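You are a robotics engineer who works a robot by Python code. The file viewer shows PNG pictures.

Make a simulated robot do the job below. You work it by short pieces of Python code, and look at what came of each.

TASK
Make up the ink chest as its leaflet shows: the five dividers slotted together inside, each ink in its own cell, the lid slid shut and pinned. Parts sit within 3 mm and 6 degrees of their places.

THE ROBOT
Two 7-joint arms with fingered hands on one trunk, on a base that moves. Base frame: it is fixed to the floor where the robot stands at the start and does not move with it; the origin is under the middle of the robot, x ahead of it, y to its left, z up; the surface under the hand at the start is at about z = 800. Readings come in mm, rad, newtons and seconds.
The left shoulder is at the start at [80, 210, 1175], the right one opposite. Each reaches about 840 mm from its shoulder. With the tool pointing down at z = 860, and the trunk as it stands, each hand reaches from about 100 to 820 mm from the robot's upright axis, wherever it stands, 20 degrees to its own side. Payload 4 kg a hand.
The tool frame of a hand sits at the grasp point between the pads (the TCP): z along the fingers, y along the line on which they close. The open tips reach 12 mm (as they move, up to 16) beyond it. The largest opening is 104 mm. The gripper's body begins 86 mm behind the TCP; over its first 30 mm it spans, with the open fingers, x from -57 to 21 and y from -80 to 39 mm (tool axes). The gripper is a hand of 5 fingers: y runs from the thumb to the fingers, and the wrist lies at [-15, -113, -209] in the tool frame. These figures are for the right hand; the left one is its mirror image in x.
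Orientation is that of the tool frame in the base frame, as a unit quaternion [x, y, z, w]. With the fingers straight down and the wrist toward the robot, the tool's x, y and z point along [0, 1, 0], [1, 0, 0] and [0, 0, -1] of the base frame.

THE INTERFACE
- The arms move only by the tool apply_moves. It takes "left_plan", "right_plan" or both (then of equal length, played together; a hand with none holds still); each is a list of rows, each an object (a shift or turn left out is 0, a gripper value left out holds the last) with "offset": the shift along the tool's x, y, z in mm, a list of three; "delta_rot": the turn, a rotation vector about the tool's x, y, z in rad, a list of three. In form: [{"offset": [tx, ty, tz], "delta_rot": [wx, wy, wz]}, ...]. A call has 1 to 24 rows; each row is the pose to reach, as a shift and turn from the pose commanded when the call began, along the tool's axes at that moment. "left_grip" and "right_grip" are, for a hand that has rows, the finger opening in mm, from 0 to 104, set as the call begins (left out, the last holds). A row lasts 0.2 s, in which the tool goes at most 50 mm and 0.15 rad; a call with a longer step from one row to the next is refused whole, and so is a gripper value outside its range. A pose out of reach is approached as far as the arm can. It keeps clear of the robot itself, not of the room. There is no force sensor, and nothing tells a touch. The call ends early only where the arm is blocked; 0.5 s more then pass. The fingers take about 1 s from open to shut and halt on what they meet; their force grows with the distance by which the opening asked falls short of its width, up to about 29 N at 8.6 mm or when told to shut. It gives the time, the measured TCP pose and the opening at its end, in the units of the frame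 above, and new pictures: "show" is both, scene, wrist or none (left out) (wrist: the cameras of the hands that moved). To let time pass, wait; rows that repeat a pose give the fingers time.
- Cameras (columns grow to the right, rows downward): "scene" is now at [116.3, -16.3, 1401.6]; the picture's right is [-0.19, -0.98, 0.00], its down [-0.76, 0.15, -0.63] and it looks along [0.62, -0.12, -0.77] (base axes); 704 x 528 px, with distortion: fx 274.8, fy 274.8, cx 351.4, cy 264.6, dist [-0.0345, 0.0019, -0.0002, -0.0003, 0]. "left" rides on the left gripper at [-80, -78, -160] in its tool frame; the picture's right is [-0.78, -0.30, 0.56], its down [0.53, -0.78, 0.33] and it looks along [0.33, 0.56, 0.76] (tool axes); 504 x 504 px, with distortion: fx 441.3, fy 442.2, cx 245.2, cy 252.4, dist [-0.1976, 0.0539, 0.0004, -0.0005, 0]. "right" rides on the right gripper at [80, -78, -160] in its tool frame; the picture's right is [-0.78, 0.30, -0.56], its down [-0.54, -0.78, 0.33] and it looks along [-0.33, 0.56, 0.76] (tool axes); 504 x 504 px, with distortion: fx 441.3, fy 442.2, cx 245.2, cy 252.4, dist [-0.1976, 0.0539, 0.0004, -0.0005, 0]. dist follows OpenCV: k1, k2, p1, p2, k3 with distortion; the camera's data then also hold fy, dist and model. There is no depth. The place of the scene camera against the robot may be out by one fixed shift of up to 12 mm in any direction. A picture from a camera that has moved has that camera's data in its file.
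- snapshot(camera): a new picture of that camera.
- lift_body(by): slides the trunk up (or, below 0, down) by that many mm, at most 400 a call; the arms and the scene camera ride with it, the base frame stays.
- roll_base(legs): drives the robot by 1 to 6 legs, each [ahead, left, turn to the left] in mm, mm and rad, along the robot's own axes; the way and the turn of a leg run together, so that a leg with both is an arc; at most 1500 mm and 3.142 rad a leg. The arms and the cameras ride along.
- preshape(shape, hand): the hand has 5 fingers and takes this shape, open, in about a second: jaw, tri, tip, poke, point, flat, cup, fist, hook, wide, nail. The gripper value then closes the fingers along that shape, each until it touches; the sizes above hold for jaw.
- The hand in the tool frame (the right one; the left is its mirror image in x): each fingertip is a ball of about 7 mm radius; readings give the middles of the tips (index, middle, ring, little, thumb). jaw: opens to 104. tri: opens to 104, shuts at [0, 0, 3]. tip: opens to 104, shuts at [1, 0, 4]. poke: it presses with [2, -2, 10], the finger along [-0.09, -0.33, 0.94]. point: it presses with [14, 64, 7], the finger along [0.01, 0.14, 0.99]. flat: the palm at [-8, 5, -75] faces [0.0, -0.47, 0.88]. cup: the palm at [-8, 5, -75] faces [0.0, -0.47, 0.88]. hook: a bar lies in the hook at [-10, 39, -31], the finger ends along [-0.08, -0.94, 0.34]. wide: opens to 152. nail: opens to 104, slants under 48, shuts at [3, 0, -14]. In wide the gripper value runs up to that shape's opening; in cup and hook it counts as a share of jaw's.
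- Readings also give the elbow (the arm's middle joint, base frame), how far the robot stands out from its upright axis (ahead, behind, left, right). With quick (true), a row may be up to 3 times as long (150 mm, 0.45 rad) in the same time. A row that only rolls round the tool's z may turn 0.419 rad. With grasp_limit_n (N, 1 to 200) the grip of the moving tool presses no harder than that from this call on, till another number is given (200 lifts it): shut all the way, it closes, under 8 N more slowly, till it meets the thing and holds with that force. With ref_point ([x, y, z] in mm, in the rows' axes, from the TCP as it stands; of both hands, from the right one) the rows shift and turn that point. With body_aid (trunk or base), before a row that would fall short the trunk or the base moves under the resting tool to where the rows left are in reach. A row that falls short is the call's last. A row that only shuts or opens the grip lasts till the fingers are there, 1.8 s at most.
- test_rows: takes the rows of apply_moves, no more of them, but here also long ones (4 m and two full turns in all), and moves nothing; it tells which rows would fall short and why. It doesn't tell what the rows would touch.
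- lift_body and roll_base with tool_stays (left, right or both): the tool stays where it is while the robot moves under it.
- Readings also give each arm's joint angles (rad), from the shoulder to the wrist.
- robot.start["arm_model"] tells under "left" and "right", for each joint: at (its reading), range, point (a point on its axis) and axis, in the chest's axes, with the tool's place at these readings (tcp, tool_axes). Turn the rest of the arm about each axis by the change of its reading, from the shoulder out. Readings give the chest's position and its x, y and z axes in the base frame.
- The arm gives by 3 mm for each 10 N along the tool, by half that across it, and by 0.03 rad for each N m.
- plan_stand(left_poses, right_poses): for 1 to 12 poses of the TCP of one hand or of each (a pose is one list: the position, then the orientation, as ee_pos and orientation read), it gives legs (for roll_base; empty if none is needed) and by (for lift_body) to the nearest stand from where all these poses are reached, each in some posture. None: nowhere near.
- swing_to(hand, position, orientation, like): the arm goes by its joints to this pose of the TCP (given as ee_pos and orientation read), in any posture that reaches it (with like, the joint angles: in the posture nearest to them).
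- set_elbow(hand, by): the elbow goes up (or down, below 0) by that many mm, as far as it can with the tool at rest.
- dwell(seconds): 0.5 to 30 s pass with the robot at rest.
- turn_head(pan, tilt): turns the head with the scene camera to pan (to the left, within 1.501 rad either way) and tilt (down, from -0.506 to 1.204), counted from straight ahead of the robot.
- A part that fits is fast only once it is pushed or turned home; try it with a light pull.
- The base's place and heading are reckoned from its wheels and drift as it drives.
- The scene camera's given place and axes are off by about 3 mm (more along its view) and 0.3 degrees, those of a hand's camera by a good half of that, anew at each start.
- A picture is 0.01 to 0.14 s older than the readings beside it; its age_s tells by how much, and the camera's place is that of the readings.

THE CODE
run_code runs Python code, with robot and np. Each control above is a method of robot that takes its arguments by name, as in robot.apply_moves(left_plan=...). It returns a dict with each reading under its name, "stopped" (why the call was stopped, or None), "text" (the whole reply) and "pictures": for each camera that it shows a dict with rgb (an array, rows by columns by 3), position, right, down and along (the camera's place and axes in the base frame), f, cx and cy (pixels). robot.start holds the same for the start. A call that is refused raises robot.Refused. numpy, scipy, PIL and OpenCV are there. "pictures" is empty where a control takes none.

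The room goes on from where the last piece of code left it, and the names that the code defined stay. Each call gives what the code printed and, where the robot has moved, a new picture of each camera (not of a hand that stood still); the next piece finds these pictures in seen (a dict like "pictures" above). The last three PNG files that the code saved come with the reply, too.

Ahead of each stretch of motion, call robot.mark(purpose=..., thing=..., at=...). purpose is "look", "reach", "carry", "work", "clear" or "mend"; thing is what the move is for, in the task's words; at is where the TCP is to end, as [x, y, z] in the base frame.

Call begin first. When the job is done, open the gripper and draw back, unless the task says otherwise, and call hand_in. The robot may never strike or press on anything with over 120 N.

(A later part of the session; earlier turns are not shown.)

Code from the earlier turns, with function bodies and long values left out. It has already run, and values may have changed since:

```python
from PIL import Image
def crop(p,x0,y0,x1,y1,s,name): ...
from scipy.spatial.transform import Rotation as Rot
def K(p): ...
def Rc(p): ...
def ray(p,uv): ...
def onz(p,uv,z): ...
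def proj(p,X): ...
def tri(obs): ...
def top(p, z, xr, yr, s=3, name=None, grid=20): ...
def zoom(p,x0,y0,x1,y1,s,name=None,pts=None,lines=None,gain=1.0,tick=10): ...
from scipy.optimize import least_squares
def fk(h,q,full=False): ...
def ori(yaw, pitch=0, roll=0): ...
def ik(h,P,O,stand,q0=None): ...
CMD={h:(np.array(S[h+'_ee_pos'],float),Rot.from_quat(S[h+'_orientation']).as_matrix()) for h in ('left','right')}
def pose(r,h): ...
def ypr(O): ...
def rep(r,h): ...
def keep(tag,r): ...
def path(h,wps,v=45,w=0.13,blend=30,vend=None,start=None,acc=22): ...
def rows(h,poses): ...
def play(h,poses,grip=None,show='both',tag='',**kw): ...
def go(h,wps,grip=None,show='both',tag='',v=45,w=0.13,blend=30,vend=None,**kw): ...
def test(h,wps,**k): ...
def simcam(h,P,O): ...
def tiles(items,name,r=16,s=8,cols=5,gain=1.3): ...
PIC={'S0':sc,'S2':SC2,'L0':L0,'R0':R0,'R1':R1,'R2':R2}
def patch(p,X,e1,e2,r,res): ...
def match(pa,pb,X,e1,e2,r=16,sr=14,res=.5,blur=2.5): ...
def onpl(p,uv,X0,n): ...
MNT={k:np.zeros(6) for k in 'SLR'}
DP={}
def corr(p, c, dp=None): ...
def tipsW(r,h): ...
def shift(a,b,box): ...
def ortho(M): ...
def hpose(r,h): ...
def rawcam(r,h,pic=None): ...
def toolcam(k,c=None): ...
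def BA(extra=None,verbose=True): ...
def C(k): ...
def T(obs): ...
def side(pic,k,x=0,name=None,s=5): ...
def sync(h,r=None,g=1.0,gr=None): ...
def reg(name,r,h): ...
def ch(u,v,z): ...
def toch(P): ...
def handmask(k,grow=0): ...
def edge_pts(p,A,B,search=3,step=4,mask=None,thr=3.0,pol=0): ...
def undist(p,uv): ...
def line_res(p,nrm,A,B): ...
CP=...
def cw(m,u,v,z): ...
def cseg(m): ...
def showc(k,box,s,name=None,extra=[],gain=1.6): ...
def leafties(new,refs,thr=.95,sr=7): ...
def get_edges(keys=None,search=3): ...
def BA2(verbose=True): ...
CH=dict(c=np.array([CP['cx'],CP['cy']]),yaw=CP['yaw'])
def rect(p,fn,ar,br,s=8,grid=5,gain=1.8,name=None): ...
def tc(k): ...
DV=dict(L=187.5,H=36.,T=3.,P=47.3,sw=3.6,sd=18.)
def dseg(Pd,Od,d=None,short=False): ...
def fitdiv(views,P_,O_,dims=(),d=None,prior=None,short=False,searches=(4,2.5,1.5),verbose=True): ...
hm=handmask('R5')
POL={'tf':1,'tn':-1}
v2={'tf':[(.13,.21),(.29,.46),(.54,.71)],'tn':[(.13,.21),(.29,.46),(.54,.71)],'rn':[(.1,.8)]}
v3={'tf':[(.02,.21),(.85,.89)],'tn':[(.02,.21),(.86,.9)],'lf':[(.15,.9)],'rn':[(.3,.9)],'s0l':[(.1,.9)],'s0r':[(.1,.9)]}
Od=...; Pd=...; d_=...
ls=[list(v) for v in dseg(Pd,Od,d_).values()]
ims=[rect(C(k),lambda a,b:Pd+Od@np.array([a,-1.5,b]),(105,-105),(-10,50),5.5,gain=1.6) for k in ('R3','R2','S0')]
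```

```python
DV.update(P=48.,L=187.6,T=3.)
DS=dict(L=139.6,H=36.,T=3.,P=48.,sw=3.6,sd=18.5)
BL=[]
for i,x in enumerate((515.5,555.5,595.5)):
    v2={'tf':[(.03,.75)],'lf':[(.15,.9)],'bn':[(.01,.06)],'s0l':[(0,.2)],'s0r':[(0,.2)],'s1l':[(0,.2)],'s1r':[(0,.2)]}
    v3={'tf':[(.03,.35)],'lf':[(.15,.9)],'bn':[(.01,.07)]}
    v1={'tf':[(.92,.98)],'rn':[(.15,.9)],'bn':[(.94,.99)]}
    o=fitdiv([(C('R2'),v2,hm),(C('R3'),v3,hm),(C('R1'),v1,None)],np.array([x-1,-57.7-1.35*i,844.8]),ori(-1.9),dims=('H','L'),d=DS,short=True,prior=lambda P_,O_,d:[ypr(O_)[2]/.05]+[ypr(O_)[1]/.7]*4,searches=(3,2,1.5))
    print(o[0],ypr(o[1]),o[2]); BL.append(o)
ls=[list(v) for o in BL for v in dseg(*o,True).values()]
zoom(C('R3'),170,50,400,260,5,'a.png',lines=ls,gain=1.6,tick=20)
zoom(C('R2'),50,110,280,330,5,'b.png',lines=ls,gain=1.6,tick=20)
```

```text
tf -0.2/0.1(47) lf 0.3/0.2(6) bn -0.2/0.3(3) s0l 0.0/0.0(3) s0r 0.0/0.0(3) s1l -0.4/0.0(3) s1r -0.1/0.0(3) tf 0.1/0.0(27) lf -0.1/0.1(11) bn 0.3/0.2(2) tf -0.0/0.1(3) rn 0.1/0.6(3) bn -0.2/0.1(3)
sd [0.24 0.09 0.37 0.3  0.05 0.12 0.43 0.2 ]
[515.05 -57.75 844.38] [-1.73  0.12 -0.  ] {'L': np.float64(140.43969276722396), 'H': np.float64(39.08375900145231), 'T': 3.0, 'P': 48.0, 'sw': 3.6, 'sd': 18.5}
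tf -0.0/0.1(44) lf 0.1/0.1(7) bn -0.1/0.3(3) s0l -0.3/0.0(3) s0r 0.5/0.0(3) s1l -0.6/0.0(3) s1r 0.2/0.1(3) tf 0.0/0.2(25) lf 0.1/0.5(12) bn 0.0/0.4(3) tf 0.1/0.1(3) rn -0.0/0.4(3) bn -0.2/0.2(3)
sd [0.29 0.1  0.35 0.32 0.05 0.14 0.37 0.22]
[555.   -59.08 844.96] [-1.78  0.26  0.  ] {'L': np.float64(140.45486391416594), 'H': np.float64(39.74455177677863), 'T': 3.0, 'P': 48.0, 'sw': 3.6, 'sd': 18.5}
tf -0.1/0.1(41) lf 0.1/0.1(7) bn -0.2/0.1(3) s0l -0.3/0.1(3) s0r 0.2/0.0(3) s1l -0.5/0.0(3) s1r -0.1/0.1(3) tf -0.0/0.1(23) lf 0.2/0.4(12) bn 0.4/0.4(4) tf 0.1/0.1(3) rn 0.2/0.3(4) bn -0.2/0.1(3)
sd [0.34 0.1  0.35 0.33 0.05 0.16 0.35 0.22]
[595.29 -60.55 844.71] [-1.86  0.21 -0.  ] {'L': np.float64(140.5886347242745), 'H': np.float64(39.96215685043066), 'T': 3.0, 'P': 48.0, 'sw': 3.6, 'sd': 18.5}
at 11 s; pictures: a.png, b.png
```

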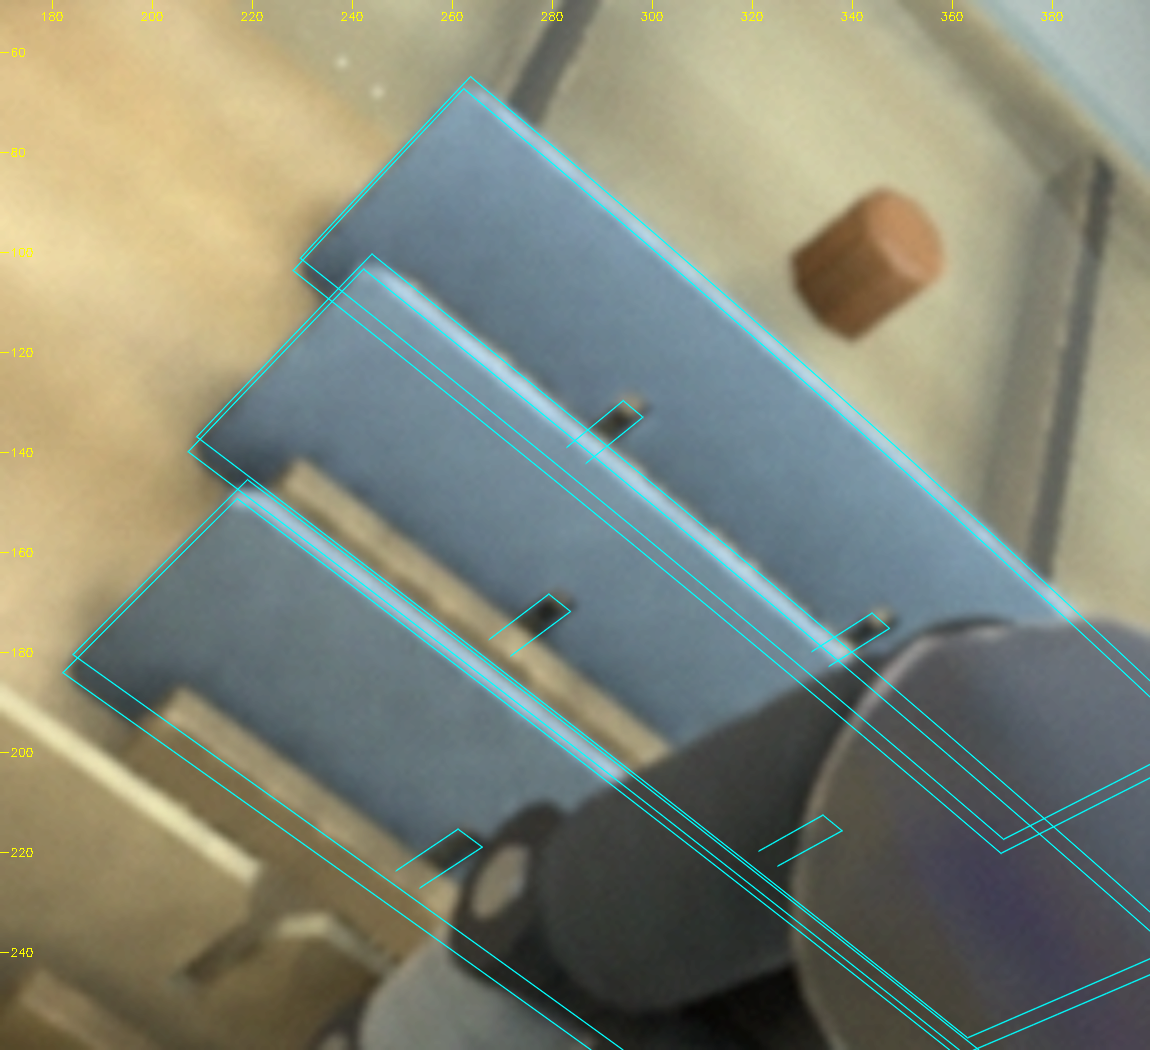

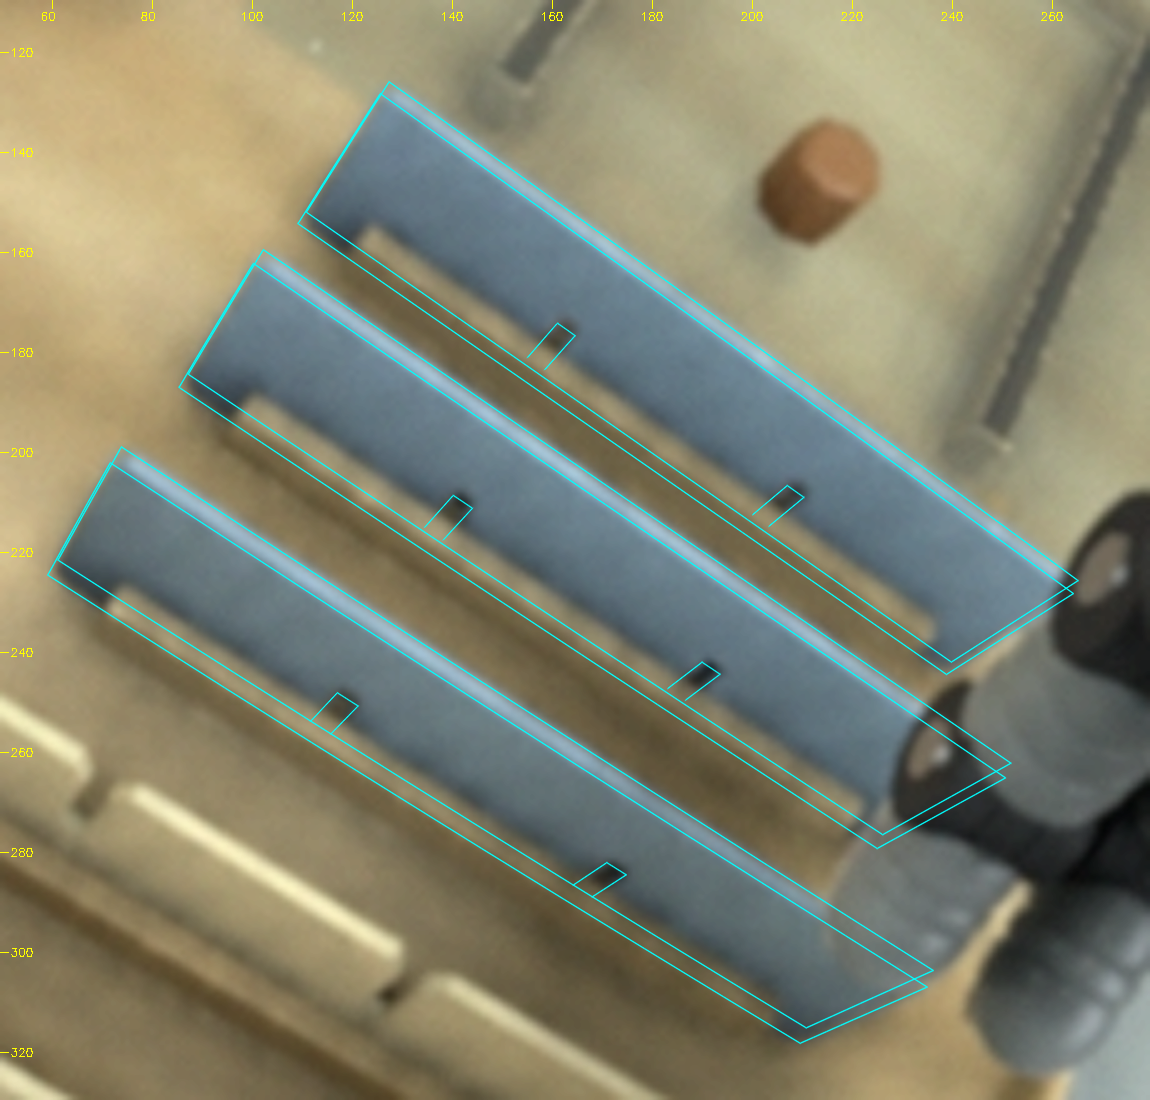

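```python
DV.update(L=188.,H=38.,sd=19.3); DS.update(L=140.,H=38.,sd=19.3)
POL={'tf':1,'tn':-1,'bn':-1}
v5={'tf':[(.02,.21),(.82,.9)],'tn':[(.02,.21)],'bn':[(.02,.38),(.8,.97)],'lf':[(.15,.9)],'rn':[(.4,.9)],'s0l':[(.1,.7)],'s0r':[(.1,.9)]}
def inplane(y0=-1.0,sg=.5):
    return lambda P_,O_,d:[((np.array([0,y0,3.])-P_)@O_[:,1])/sg]
def tool_ang(O_): return np.degrees(Rot.from_matrix(O_).as_rotvec())
O_=Rot.from_rotvec(np.radians([4,0,-1.3])).as_matrix()
for dims in [(),('H',),('H','L')]:
    o=fitdiv([(tc('R5'),v5,hm)],np.array([-23,-.5,-4.]),O_,dims=dims,prior=inplane(),searches=(5,3,1.5))
    print(o[0],tool_ang(o[1]),o[2],'plane at z=3:',-(np.array([0,0,3.])-o[0])@o[1][:,1])
    if not dims: HD=o
ls=[list(v) for v in dseg(*HD).values()]
zoom(tc('R5'),60,230,420,470,3.3,'a.png',lines=ls,gain=1.4,tick=20)
p,O=PIC['R5']['hand']
zoom(C('S5'),435,215,545,290,10,'b.png',lines=[[p+O@a for a in v] for v in dseg(*HD).values()],gain=1.6)
```

```text
tf 0.1/0.1(29) tf -0.0/0.0(4) tn -0.1/0.1(29) bn -0.0/0.1(46) bn 0.0/0.1(11) lf -0.0/0.3(10) rn -0.1/0.3(8) s0l -0.2/0.1(3) s0r 0.3/0.0(4)
sd [0.09 0.16 0.32 0.18 0.15 0.08]
[-22.8   -0.6   -2.82] [3.48 1.65 0.69] {'L': 188.0, 'H': 38.0, 'T': 3.0, 'P': 48.0, 'sw': 3.6, 'sd': 19.3} plane at z=3: -0.7024555118362492
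tf 0.2/0.1(29) tf 0.0/0.0(5) tn -0.2/0.1(29) bn -0.0/0.1(46) bn -0.0/0.1(11) lf -0.0/0.3(10) rn 0.0/0.1(8) s0l -0.2/0.0(3) s0r 0.3/0.1(4)
sd [0.09 0.27 0.55 0.96 0.24 0.13 1.37]
[-22.8   -0.84  -3.3 ] [2.46 1.46 0.8 ] {'L': 188.0, 'H': np.float64(39.43405472685291), 'T': 3.0, 'P': 48.0, 'sw': 3.6, 'sd': 19.3} plane at z=3: -0.8046206750055377
tf 0.2/0.1(29) tf 0.0/0.0(5) tn -0.2/0.1(29) bn -0.0/0.1(46) bn -0.0/0.1(11) lf -0.0/0.3(10) rn 0.0/0.1(8) s0l -0.2/0.0(3) s0r 0.3/0.1(4)
sd [0.33 0.43 0.85 0.99 0.3  0.16 1.49 0.68]
[-22.78  -0.86  -3.34] [2.48 1.47 0.79] {'L': np.float64(187.9505263472537), 'H': np.float64(39.38468001734718), 'T': 3.0, 'P': 48.0, 'sw': 3.6, 'sd': 19.3} plane at z=3: -0.8336053441305856
at 11 s; pictures: a.png, b.png
```

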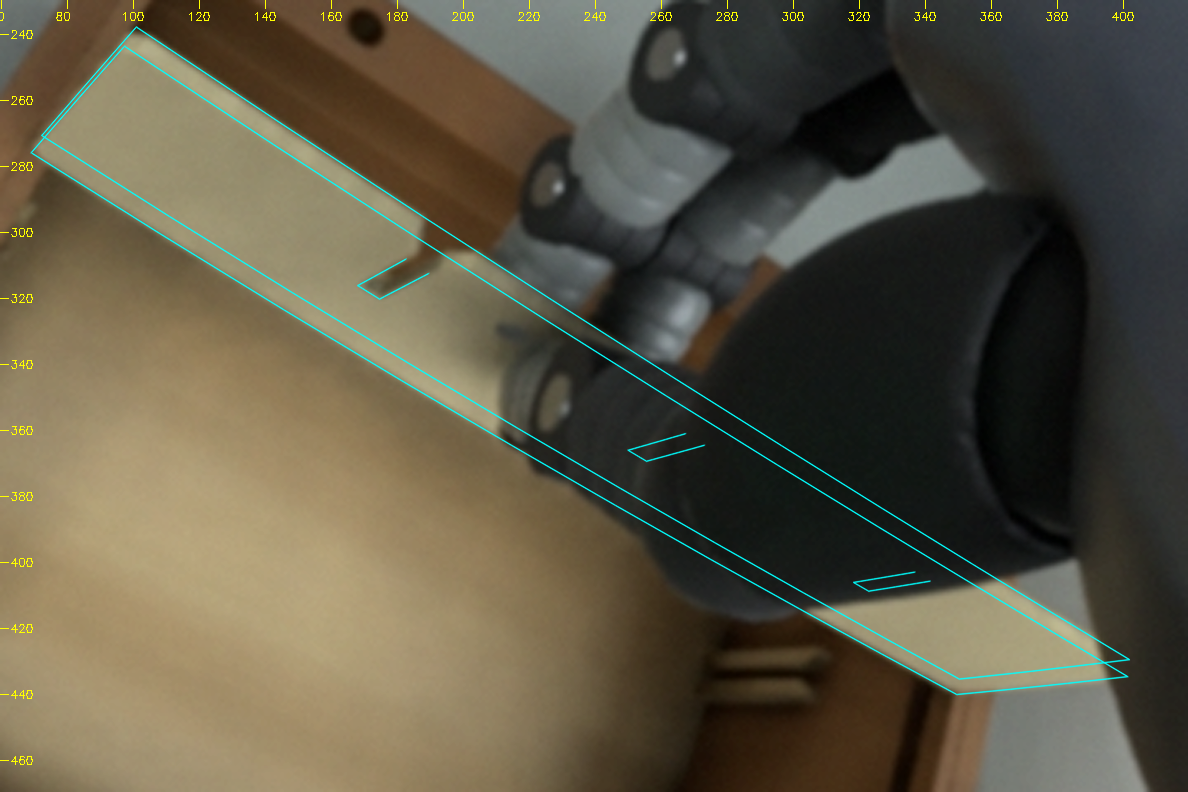

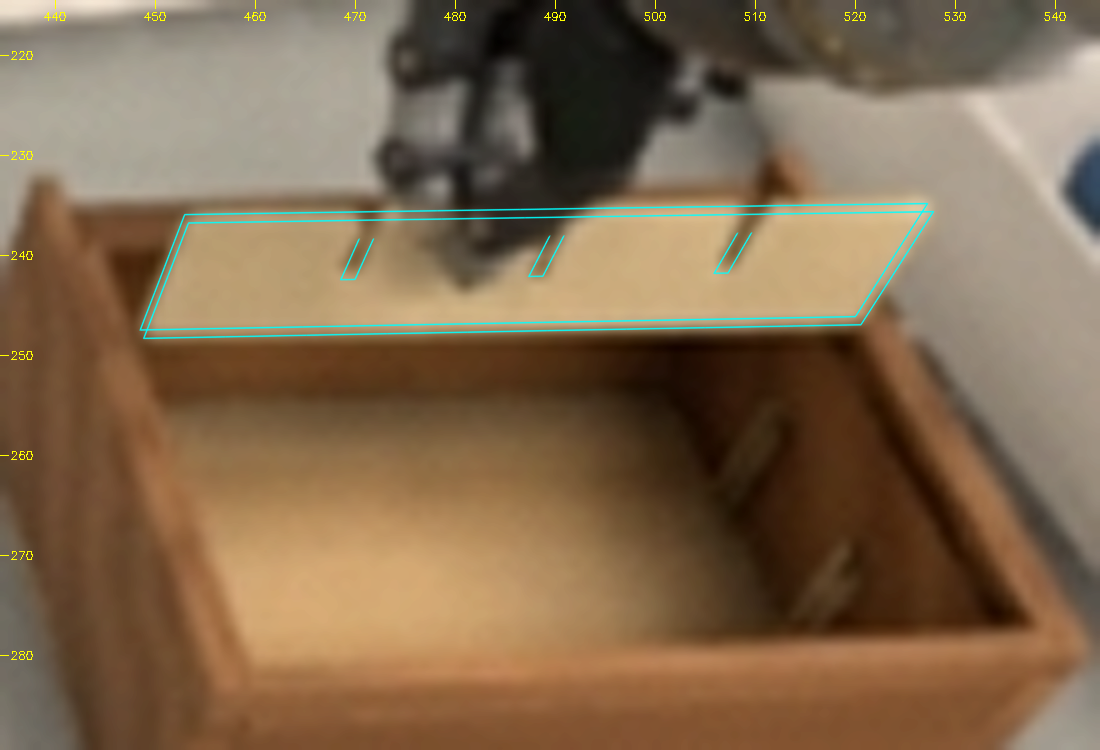

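```python
DV.update(H=40.,sd=20.3); DS.update(H=40.,sd=20.3)
HD=fitdiv([(tc('R5'),v5,hm)],HD[0],HD[1],prior=inplane(),searches=(3,1.5)); print(HD[0],tool_ang(HD[1]))
def tool_for(Pd,Od,HD):
    O=Od@HD[1].T; return Pd-O@HD[0],O
def dpose(u,v,zb,dyaw=0): return tool_for(ch(u,v,zb+40),ori(CH['yaw']+dyaw),HD)
sync('right',g=.6)
for a in [(26.2,0,888,9),(26.2,0,870,9),(26.2,0,856,0)]:
    p,O=dpose(*a); print(p,ypr(O))
r=go('right',[dpose(26.2,0,889,9),dpose(26.2,0,869,9)+(14,),dpose(26.2,0,856,0)+(8,)],tag='h2',blend=4,w=.08)
c=reg('R6',r,'right'); PIC['S6']=r['pictures']['scene']; print(r['right_fingertips'])
p,O=PIC['R6']['hand']
def guides(u0):
    L=[]
    for sg in (1,-1):
        for du in (-1.8,1.8): L.append(([ch(u0+du*2.4,sg*91,851),ch(u0+du,sg*91,844),ch(u0+du,sg*91,808)],(255,0,255)))
    return L
showc('R6',(0,140,420,504),3,'a.png',extra=[([p+O@a for a in v],(0,255,0)) for v in dseg(*HD).values()]+guides(26.2))
```

```text
tf 0.2/0.1(29) tf 0.0/0.1(5) tn -0.2/0.1(29) bn -0.0/0.1(46) bn -0.1/0.0(10) lf -0.0/0.3(10) rn 0.0/0.1(8) s0l -0.3/0.0(3) s0r 0.3/0.1(4)
sd [0.09 0.16 0.32 0.17 0.15 0.07]
[-22.8   -0.92  -3.45] [2.08 1.39 0.84]
[ 507.1  -417.42  924.02] [ 1.78  2.07 -1.4 ]
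[ 507.1  -417.42  906.02] [ 1.78  2.07 -1.4 ]
[ 510.65 -417.76  892.02] [-7.22  2.07 -1.4 ]
t=13.5 right pos [ 509.5 -417.6  890.9] ypr [-7.28  1.94 -1.09] err [-1.15  0.16 -1.12] gap 0.0 stopped None
[[9.4, 4.1, 3.5], [-8.0, 3.5, 4.1], [-24.5, -3.9, -64.9], [-36.8, -6.6, -71.2], [-0.4, -6.5, 1.6]]
at 13 s; pictures: scene, right, a.png
```

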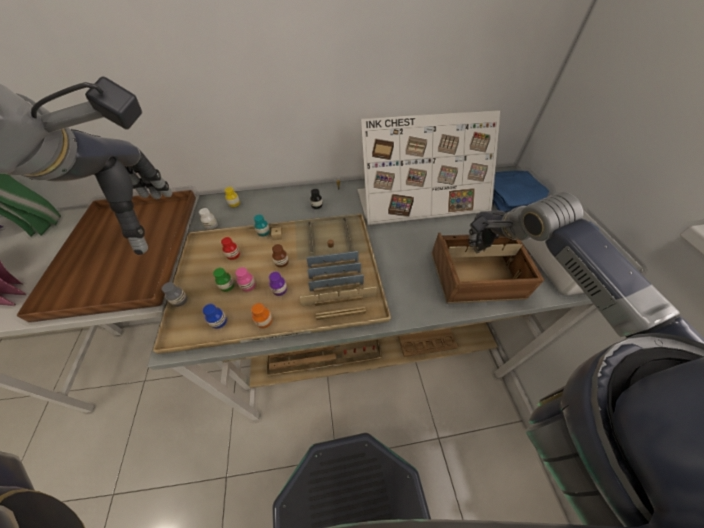

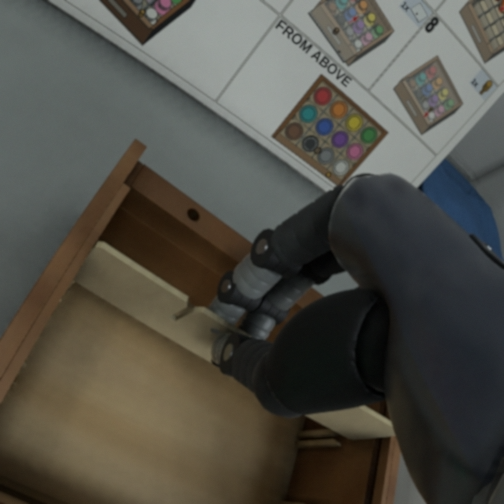

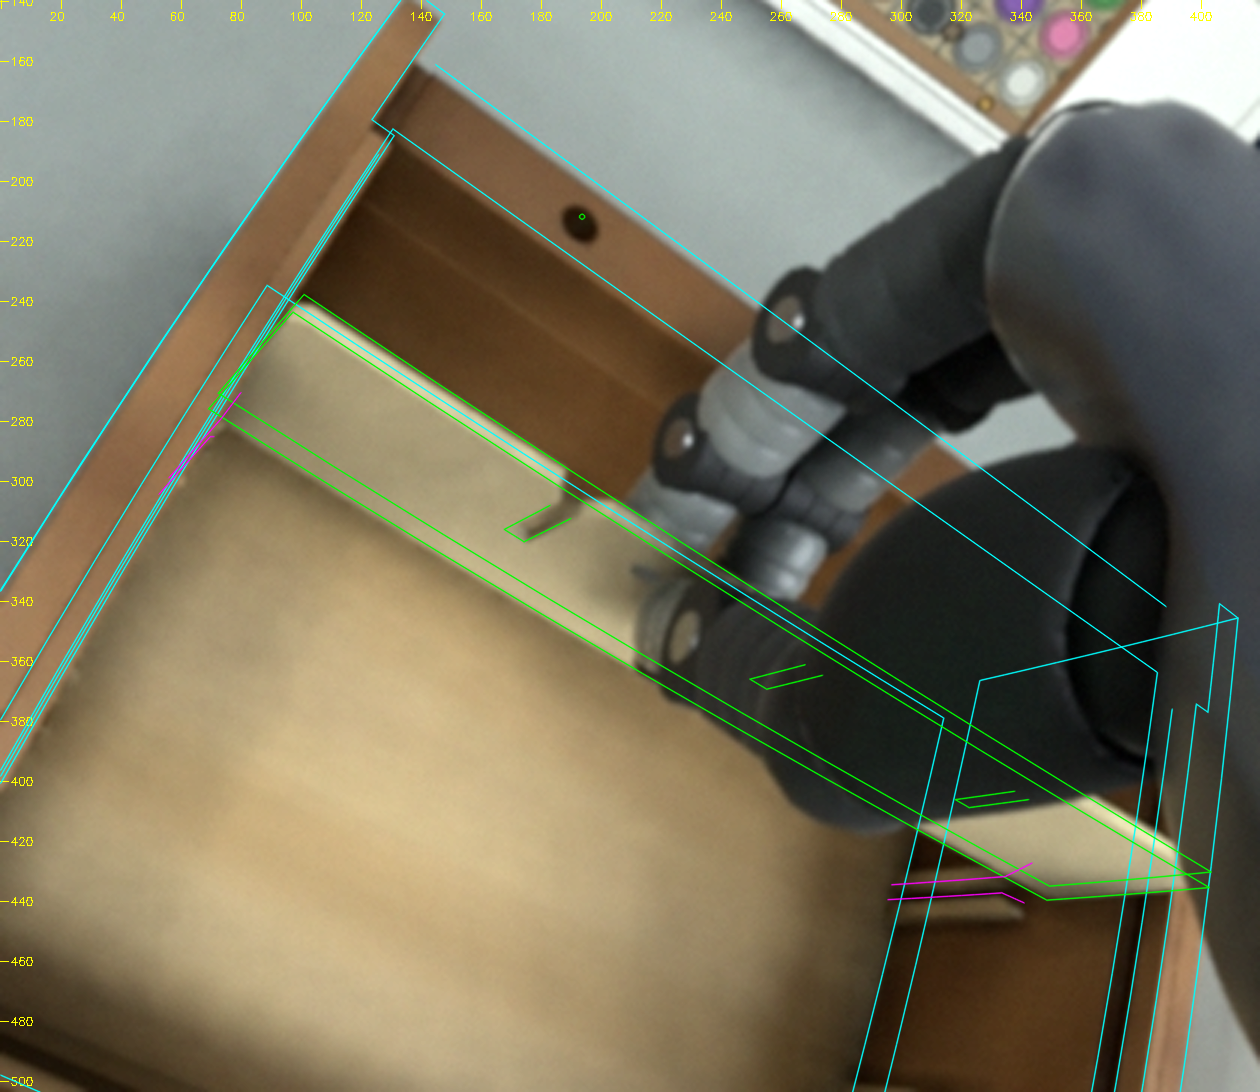

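```python
def locate(k,vis,sp=.8,sr=.12,hole=None,searches=(4,2),verbose=True,mask=None):
    s=cseg(CP); x=np.array(DP.get(k,np.zeros(6))); hm_=handmask(k) if mask is None else mask
    for se in searches:
        c_=corr(PIC[k],MNT[k[0]],x); E=[]
        for n,(a,b) in vis.items():
            A,B=s[n]; e=edge_pts(c_,A+a*(B-A),A+b*(B-A),search=se,step=5,mask=hm_,thr=1.5)
            if len(e): E.append((n,undist(c_,e)))
        def f(x,parts=False):
            c_=corr(PIC[k],MNT[k[0]],x); R_=[line_res(c_,nr,*s[n]) for n,nr in E]
            if parts: return R_
            R_=[r_/.4*min(1,np.sqrt(2.5/len(r_))) for r_ in R_]
            R_=[np.sign(e)*np.sqrt(2*(np.sqrt(1+e*e)-1)) for e in R_]
            if hole is not None: R_.append((proj(c_,cw(CP,CP['hu'],CP['hv'],CP['zf']))-hole)/.5)
            return np.concatenate(R_+[x/np.r_[[sp]*3,[sr]*3]])
        x=least_squares(f,x).x
    DP[k]=x
    if verbose: print(k,'dp',x,' '.join('%s %.1f/%.1f'%(E[i][0],np.median(r_),r_.std()) for i,r_ in enumerate(f(x,True))))
    return truehand(k)
def truehand(k):
    c_=C(k); t=toolcam(k[0]); O=Rc(c_).T@Rc(t); return c_['position']-O@t['position'],O
def divinchest(k,HD,d):
    p,O=truehand(k); Pd,Od=p+O@HD[0],O@HD[1]
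    for nm,a,h in (('bottom +',1,40),('bottom -',-1,40),('top +',1,0),('top -',-1,0)): print('  ',nm,toch(Pd+Od@[a*d['L']/2,0,h]))
vis6={'Lout':(.3,.98),'Lin':(.2,.95),'Lin2':(.1,.9),'Lend':(.2,.8),'Fout':(.03,.32),'Fin':(.03,.3),'Rin':(.3,.55),'Rslot':(.3,.6),'Rslot2':(.3,.6),'Rout':(.3,.45)}
p,O=locate('R6',vis6); print(p,ypr(O),PIC['R6']['hand'][0],CMD['right'][0])
v6={'tf':[(.02,.21),(.82,.9)],'tn':[(.02,.21)],'bn':[(.05,.38),(.8,.95)],'rn':[(.3,.8)],'s0l':[(.1,.7)],'s0r':[(.1,.9)]}
HD6=fitdiv([(tc('R6'),v6,hm)],HD[0],HD[1],prior=inplane(),searches=(3,1.5)); print(HD6[0],tool_ang(HD6[1]))
divinchest('R6',HD6,DV)
ims=[rect(C('R6'),lambda a,b:ch(a,-91,b),(-10,60),(880,800),8,gain=2.2),rect(C('R6'),lambda a,b:ch(b,-a,850),(-100,-30),(50,-30),8,gain=2.2)]
Image.fromarray(np.hstack(ims)).save('a.png')
```

```text
R6 dp [ 0.01 -1.09  0.15  0.04  0.08  0.07] Lout -0.3/0.5 Lin 0.2/0.6 Lin2 -0.0/0.3 Lend 0.1/0.1 Fout 0.1/0.1 Fin 0.0/0.1 Rin 0.1/0.1 Rslot -0.1/0.1 Rslot2 0.1/0.1 Rout -0.1/0.0
[ 510.65 -417.32  891.33] [-7.32  2.   -1.14] [ 509.5 -417.6  890.9] [ 510.65 -417.76  892.02]
tf 0.3/0.1(29) tf -0.1/0.1(4) tn -0.2/0.1(29) bn -0.1/0.1(42) bn 0.1/0.2(10) rn 0.0/0.1(8) s0l -0.3/0.2(3) s0r 0.1/0.1(4)
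sd [0.29 0.38 0.76 0.21 0.27 0.13]
[-22.85  -0.8   -3.9 ] [2.58 0.72 0.66]
   bottom + [ 25.69  94.08 854.97]
   bottom - [ 25.92 -93.91 856.34]
   top + [ 26.09  94.37 894.97]
   top - [ 26.32 -93.62 896.33]
at 13 s; pictures: a.png
```

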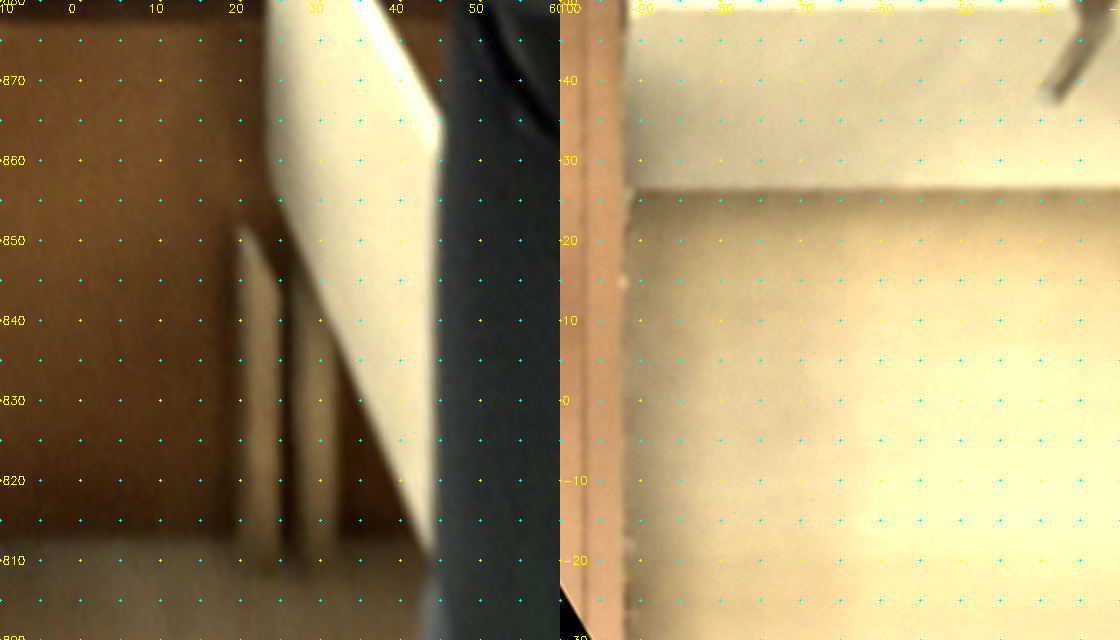

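```python
HD=(.5*(HD[0]+HD6[0]),Rot.from_rotvec(np.radians([2.4,.95,.7])).as_matrix(),DV)
robot.mark(purpose='work',thing='long divider',at=dpose(26.2,0,807.5)[0].tolist())
r=go('right',[dpose(26.2,0,842)+(7,),dpose(26.2,0,807.5)+(10,)],tag='h3',blend=2,vend=4)
c=reg('R7',r,'right'); PIC['S7']=r['pictures']['scene']; print(r['right_fingertips'])
p,O=PIC['R7']['hand']
showc('R7',(0,60,480,504),2.6,'a.png',extra=[([p+O@a for a in v],(0,255,0)) for v in dseg(*HD).values()]+guides(26.2),gain=1.8)
zoom(C('S7'),425,215,555,310,9,'b.png',gain=1.7)
```

```text
t=15.0 right pos [ 510.2 -416.2  842.9] ypr [-7.2   2.34 -0.99] err [-0.48  1.51 -0.58] gap 0.0 stopped None
[[9.4, 4.1, 3.5], [-9.0, 4.4, 3.9], [-24.5, -3.9, -64.9], [-36.8, -6.6, -71.2], [-0.4, -6.5, 1.6]]
at 15 s; pictures: scene, right, a.png, b.png
```

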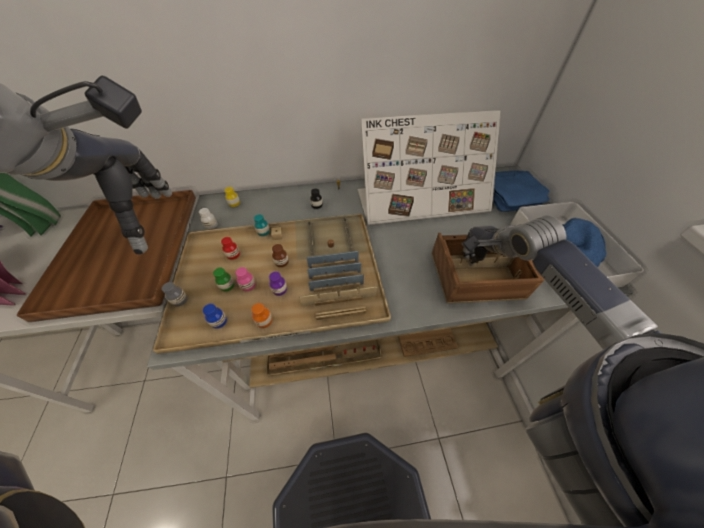

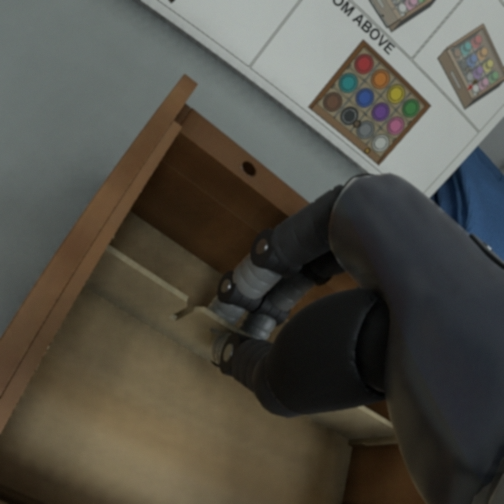

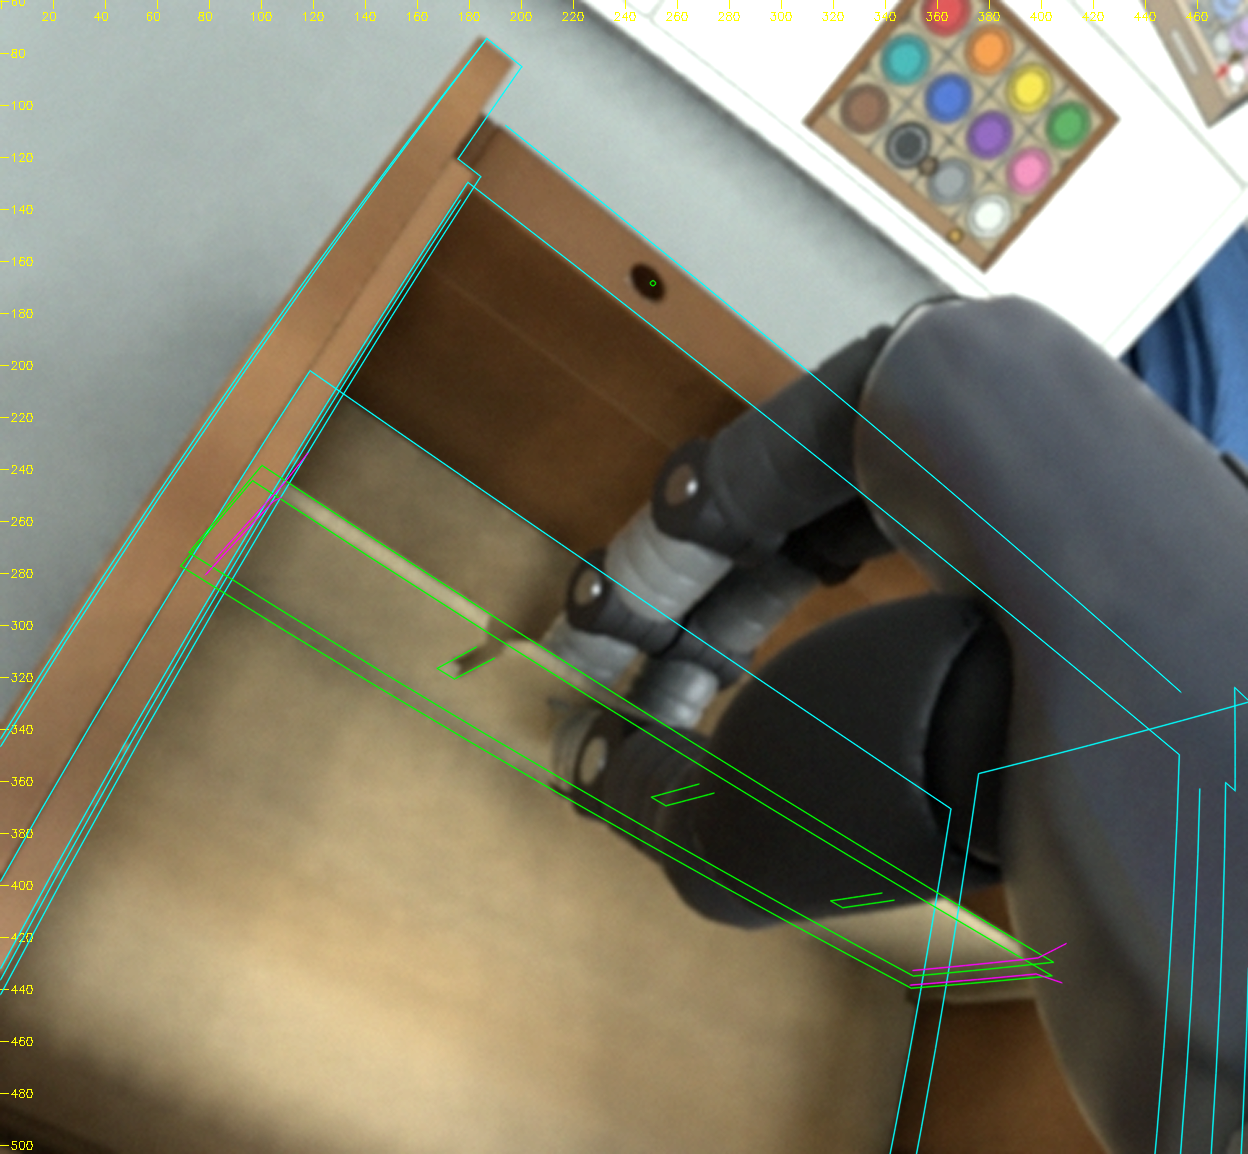

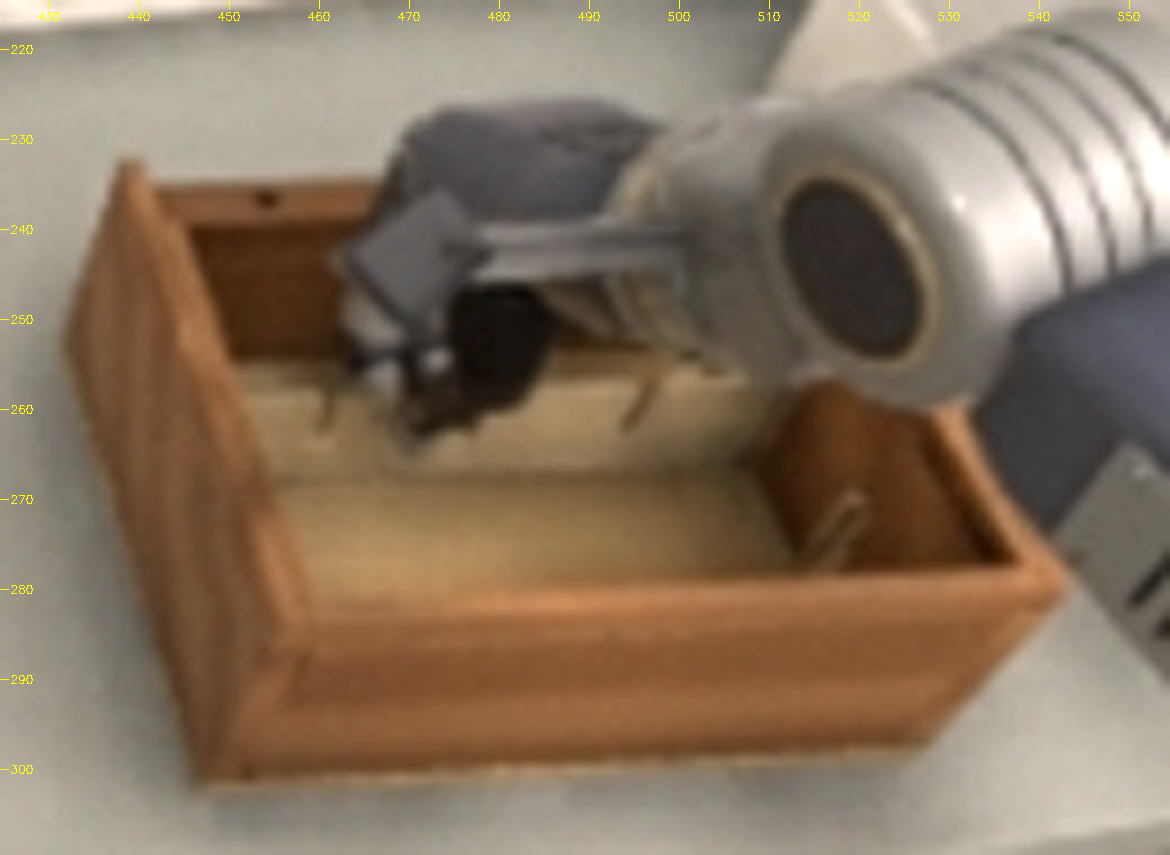

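```python
p0,O0=CMD['right']
r=play('right',[(p0+[0,0,-2.5],O0)],tag='h4')
c=reg('R8',r,'right'); PIC['S8']=r['pictures']['scene']; print(r['right_fingertips'])
vis7={'Lout':(.3,.98),'Lin':(.2,.95),'Lin2':(.1,.9),'Lend':(.2,.8),'Fout':(.03,.32),'Fin':(.03,.3),'Ffloor':(.08,.28)}
for k in ('R7','R8'):
    p,O=locate(k,vis7); print(p,ypr(O),PIC[k]['hand'][0])
    v={'tf':[(.06,.21),(.82,.9)],'tn':[(.06,.21)],'s0l':[(.1,.7)],'s0r':[(.1,.9)]}
    o=fitdiv([(tc(k),v,hm)],HD[0],HD[1],prior=lambda P_,O_,d:inplane()(P_,O_,d)+list((tool_ang(O_)-tool_ang(HD[1]))/.5),searches=(3,1.5),verbose=False); print(o[0],tool_ang(o[1])); divinchest(k,o,DV)
print(shift(PIC['R7'],PIC['R8'],(150,20,330,180)),shift(PIC['R7'],PIC['R8'],(120,260,200,330)))
a=zoom(PIC['R7'],80,220,240,380,4,gain=1.8); b=zoom(PIC['R8'],80,220,240,380,4,gain=1.8)
a2=zoom(PIC['R7'],280,370,440,480,4,gain=2.2); b2=zoom(PIC['R8'],280,370,440,480,4,gain=2.2)
Image.fromarray(np.vstack([np.hstack([a,b]),np.hstack([a2,b2])])).save('a.png')
```

```text
t=15.3 right pos [ 510.2 -416.2  842.7] ypr [-7.36  2.58 -1.05] err [-0.48  1.51  1.72] gap 0.0 stopped None
[[9.4, 4.1, 3.5], [-9.0, 4.4, 3.9], [-24.5, -3.9, -64.9], [-36.8, -6.6, -71.2], [-0.4, -6.5, 1.6]]
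R7 dp [ 0.64 -0.03  0.59 -0.06  0.11 -0.  ] Lout -0.4/0.3 Lin 0.4/0.4 Lin2 -0.1/0.2 Lend 0.3/0.1 Fout 0.3/0.1 Fin 0.1/0.1 Ffloor -0.2/0.1
[ 510.53 -417.32  843.02] [-7.28  2.35 -1.11] [ 510.2 -416.2  842.9]
[-23.08  -0.79  -3.47] [2.69 0.8  0.87]
   bottom + [ 26.04  93.91 806.41]
   bottom - [ 25.72 -94.09 807.39]
   top + [ 26.27  94.11 846.41]
   top - [ 25.94 -93.88 847.39]
R8 dp [ 0.68 -0.02  0.45 -0.06  0.09 -0.05] Lout -0.4/0.4 Lin 0.3/0.3 Lin2 0.0/0.3 Lend 0.4/0.0 Fout 0.3/0.1 Fin 0.2/0.1 Ffloor -0.3/0.1
[ 510.46 -417.25  842.92] [-7.33  2.52 -1.17] [ 510.2 -416.2  842.7]
[-23.15  -0.77  -3.54] [2.65 0.83 0.83]
   bottom + [ 26.12  93.88 806.37]
   bottom - [ 25.76 -94.11 807.42]
   top + [ 26.2   94.11 846.37]
   top - [ 25.84 -93.89 847.42]
((-0.026038528113303983, 0.08993458209195637), 1.0961640379307411) ((0.18897557804127985, -0.02451153904052461), 1.0662488751200987)
at 15 s; pictures: scene, a.png
```

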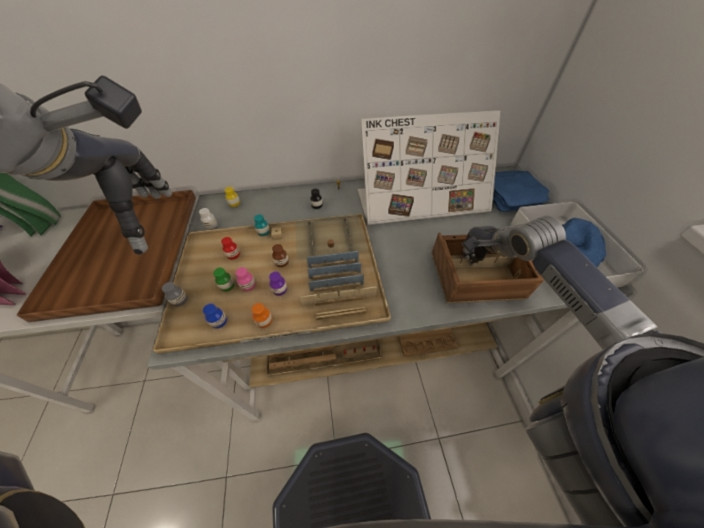

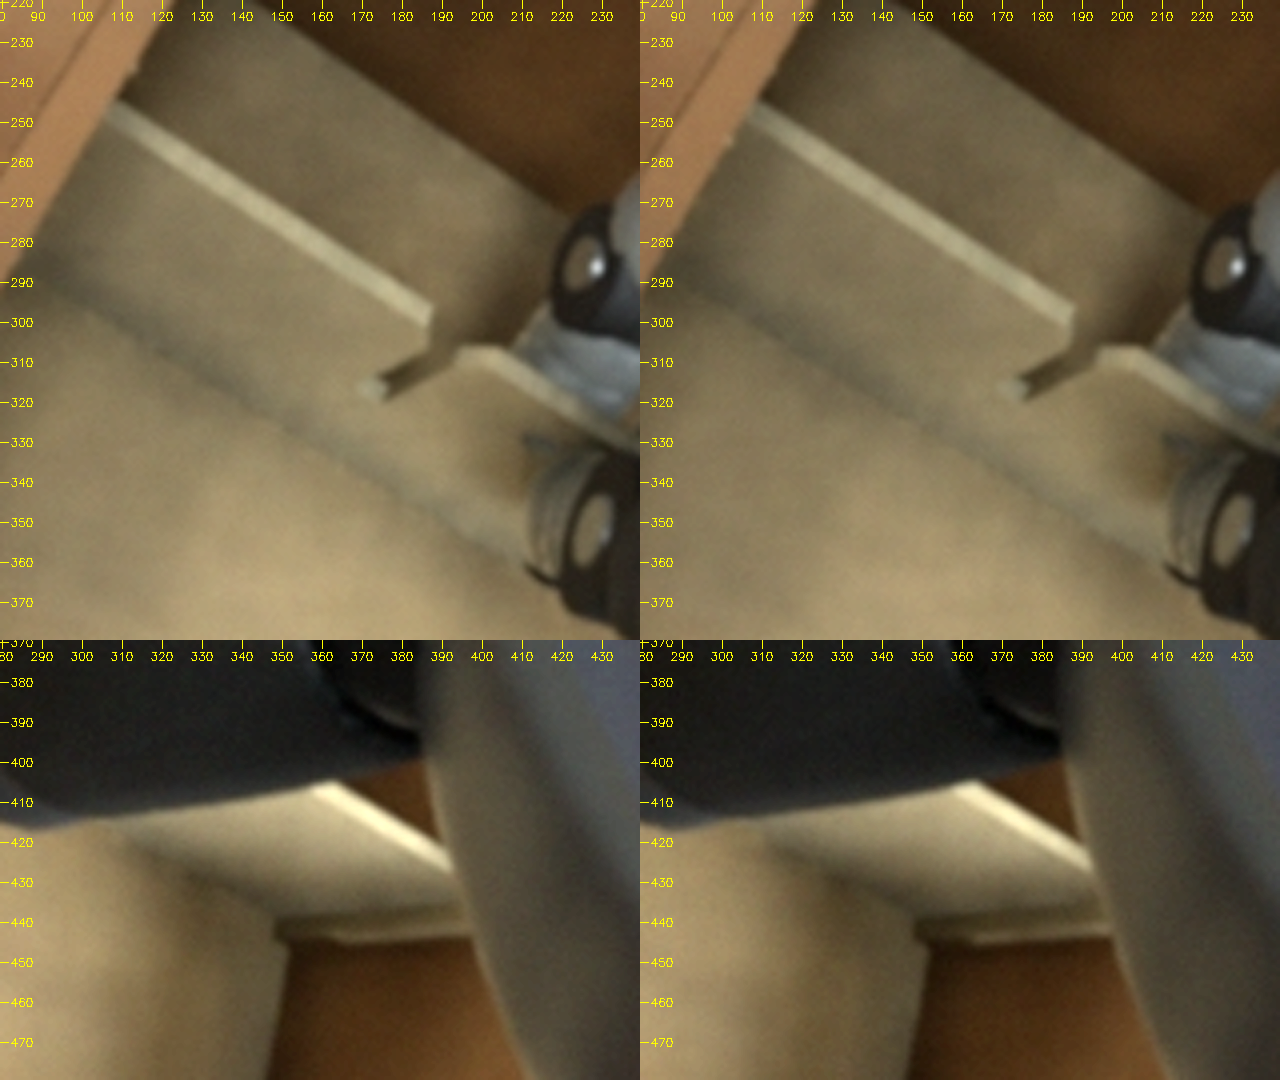

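```python
CP['zb']=807.
o=fitdiv([(C('R2'),{'tf':[(.02,.21),(.29,.46),(.54,.71),(.79,.87)],'tn':[(.02,.21),(.29,.46),(.54,.71)],'lf':[(.1,.7)],'s0l':[(0,.6)],'s0r':[(0,.6)]},hm),(C('R4'),{'tf':[(.02,.21)],'tn':[(.02,.21)],'lf':[(.15,.9)],'s0l':[(.1,.9)],'s0r':[(.1,.9)]},hm)],np.array([475.2,-56.4,845]),ori(-1.8),prior=lambda P_,O_,d:[ypr(O_)[2]/.05]+[ypr(O_)[1]/1.]*4+[(P_[2]-844.8)/.2]*4,searches=(3,1.5))
print(o[0],ypr(o[1]))
HN=(np.array([-23.,-.9,-4.5]),Rot.from_rotvec(np.radians([2.2,0,.7])).as_matrix())
G,O=tool_for(np.array([o[0][0],o[0][1],844.8]),ori(-1.85),HN); print(G,ypr(O))
p0,O0=CMD['right']
robot.mark(purpose='clear',thing='long divider',at=(p0+[0,0,75]).tolist())
r=play('right',[(p0,O0)],grip=11,show=None)
robot.mark(purpose='reach',thing='second long divider',at=G.tolist())
r=go('right',[(p0+[-1,0,25],O0,20),(p0+[-4,10,75],O0),(G+[0,-40,72],O),(G+[0,0,28],O),(G,O,14)],tag='g2',blend=[10,30,30,12])
c=reg('R9',r,'right'); PIC['S9']=r['pictures']['scene']; print(r['right_fingertips'])
top(c,845,(430,540),(-90,50),7,'a.png',grid=10)
```

```text
tf -0.2/0.1(19) tf -0.0/0.1(16) tf 0.1/0.1(15) tf 0.4/0.0(2) tn -0.8/0.1(19) tn -0.5/0.1(16) tn -0.2/0.1(15) lf 0.7/0.2(3) s0l -0.5/0.2(3) s0r -0.1/0.3(3) tf 0.6/0.3(26) tn 0.0/0.1(26) lf 0.4/0.2(9) s0l -0.3/0.5(4) s0r -0.3/0.6(4)
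sd [0.08 0.07 0.1  0.49 0.05 0.07]
[474.76 -56.12 844.75] [-1.79 -0.59 -0.01]
[476.29 -33.15 840.33] [-1.15  2.2  -0.01]
t=16.6 right pos [ 509.9 -415.4  839.3] ypr [-7.2   2.34 -0.99] err [-0.78  2.31 -1.68] gap 12.6 stopped None
t=20.4 right pos [476.7 -32.4 841.7] ypr [-1.3   2.43  0.03] err [0.41 0.75 1.37] gap 12.9 stopped None
[[8.6, 11.9, 3.9], [-9.3, 13.3, 4.5], [-24.5, -7.6, -55.3], [-36.9, -7.4, -61.8], [0.5, -14.2, 3.6]]
at 20 s; pictures: scene, right, a.png
```

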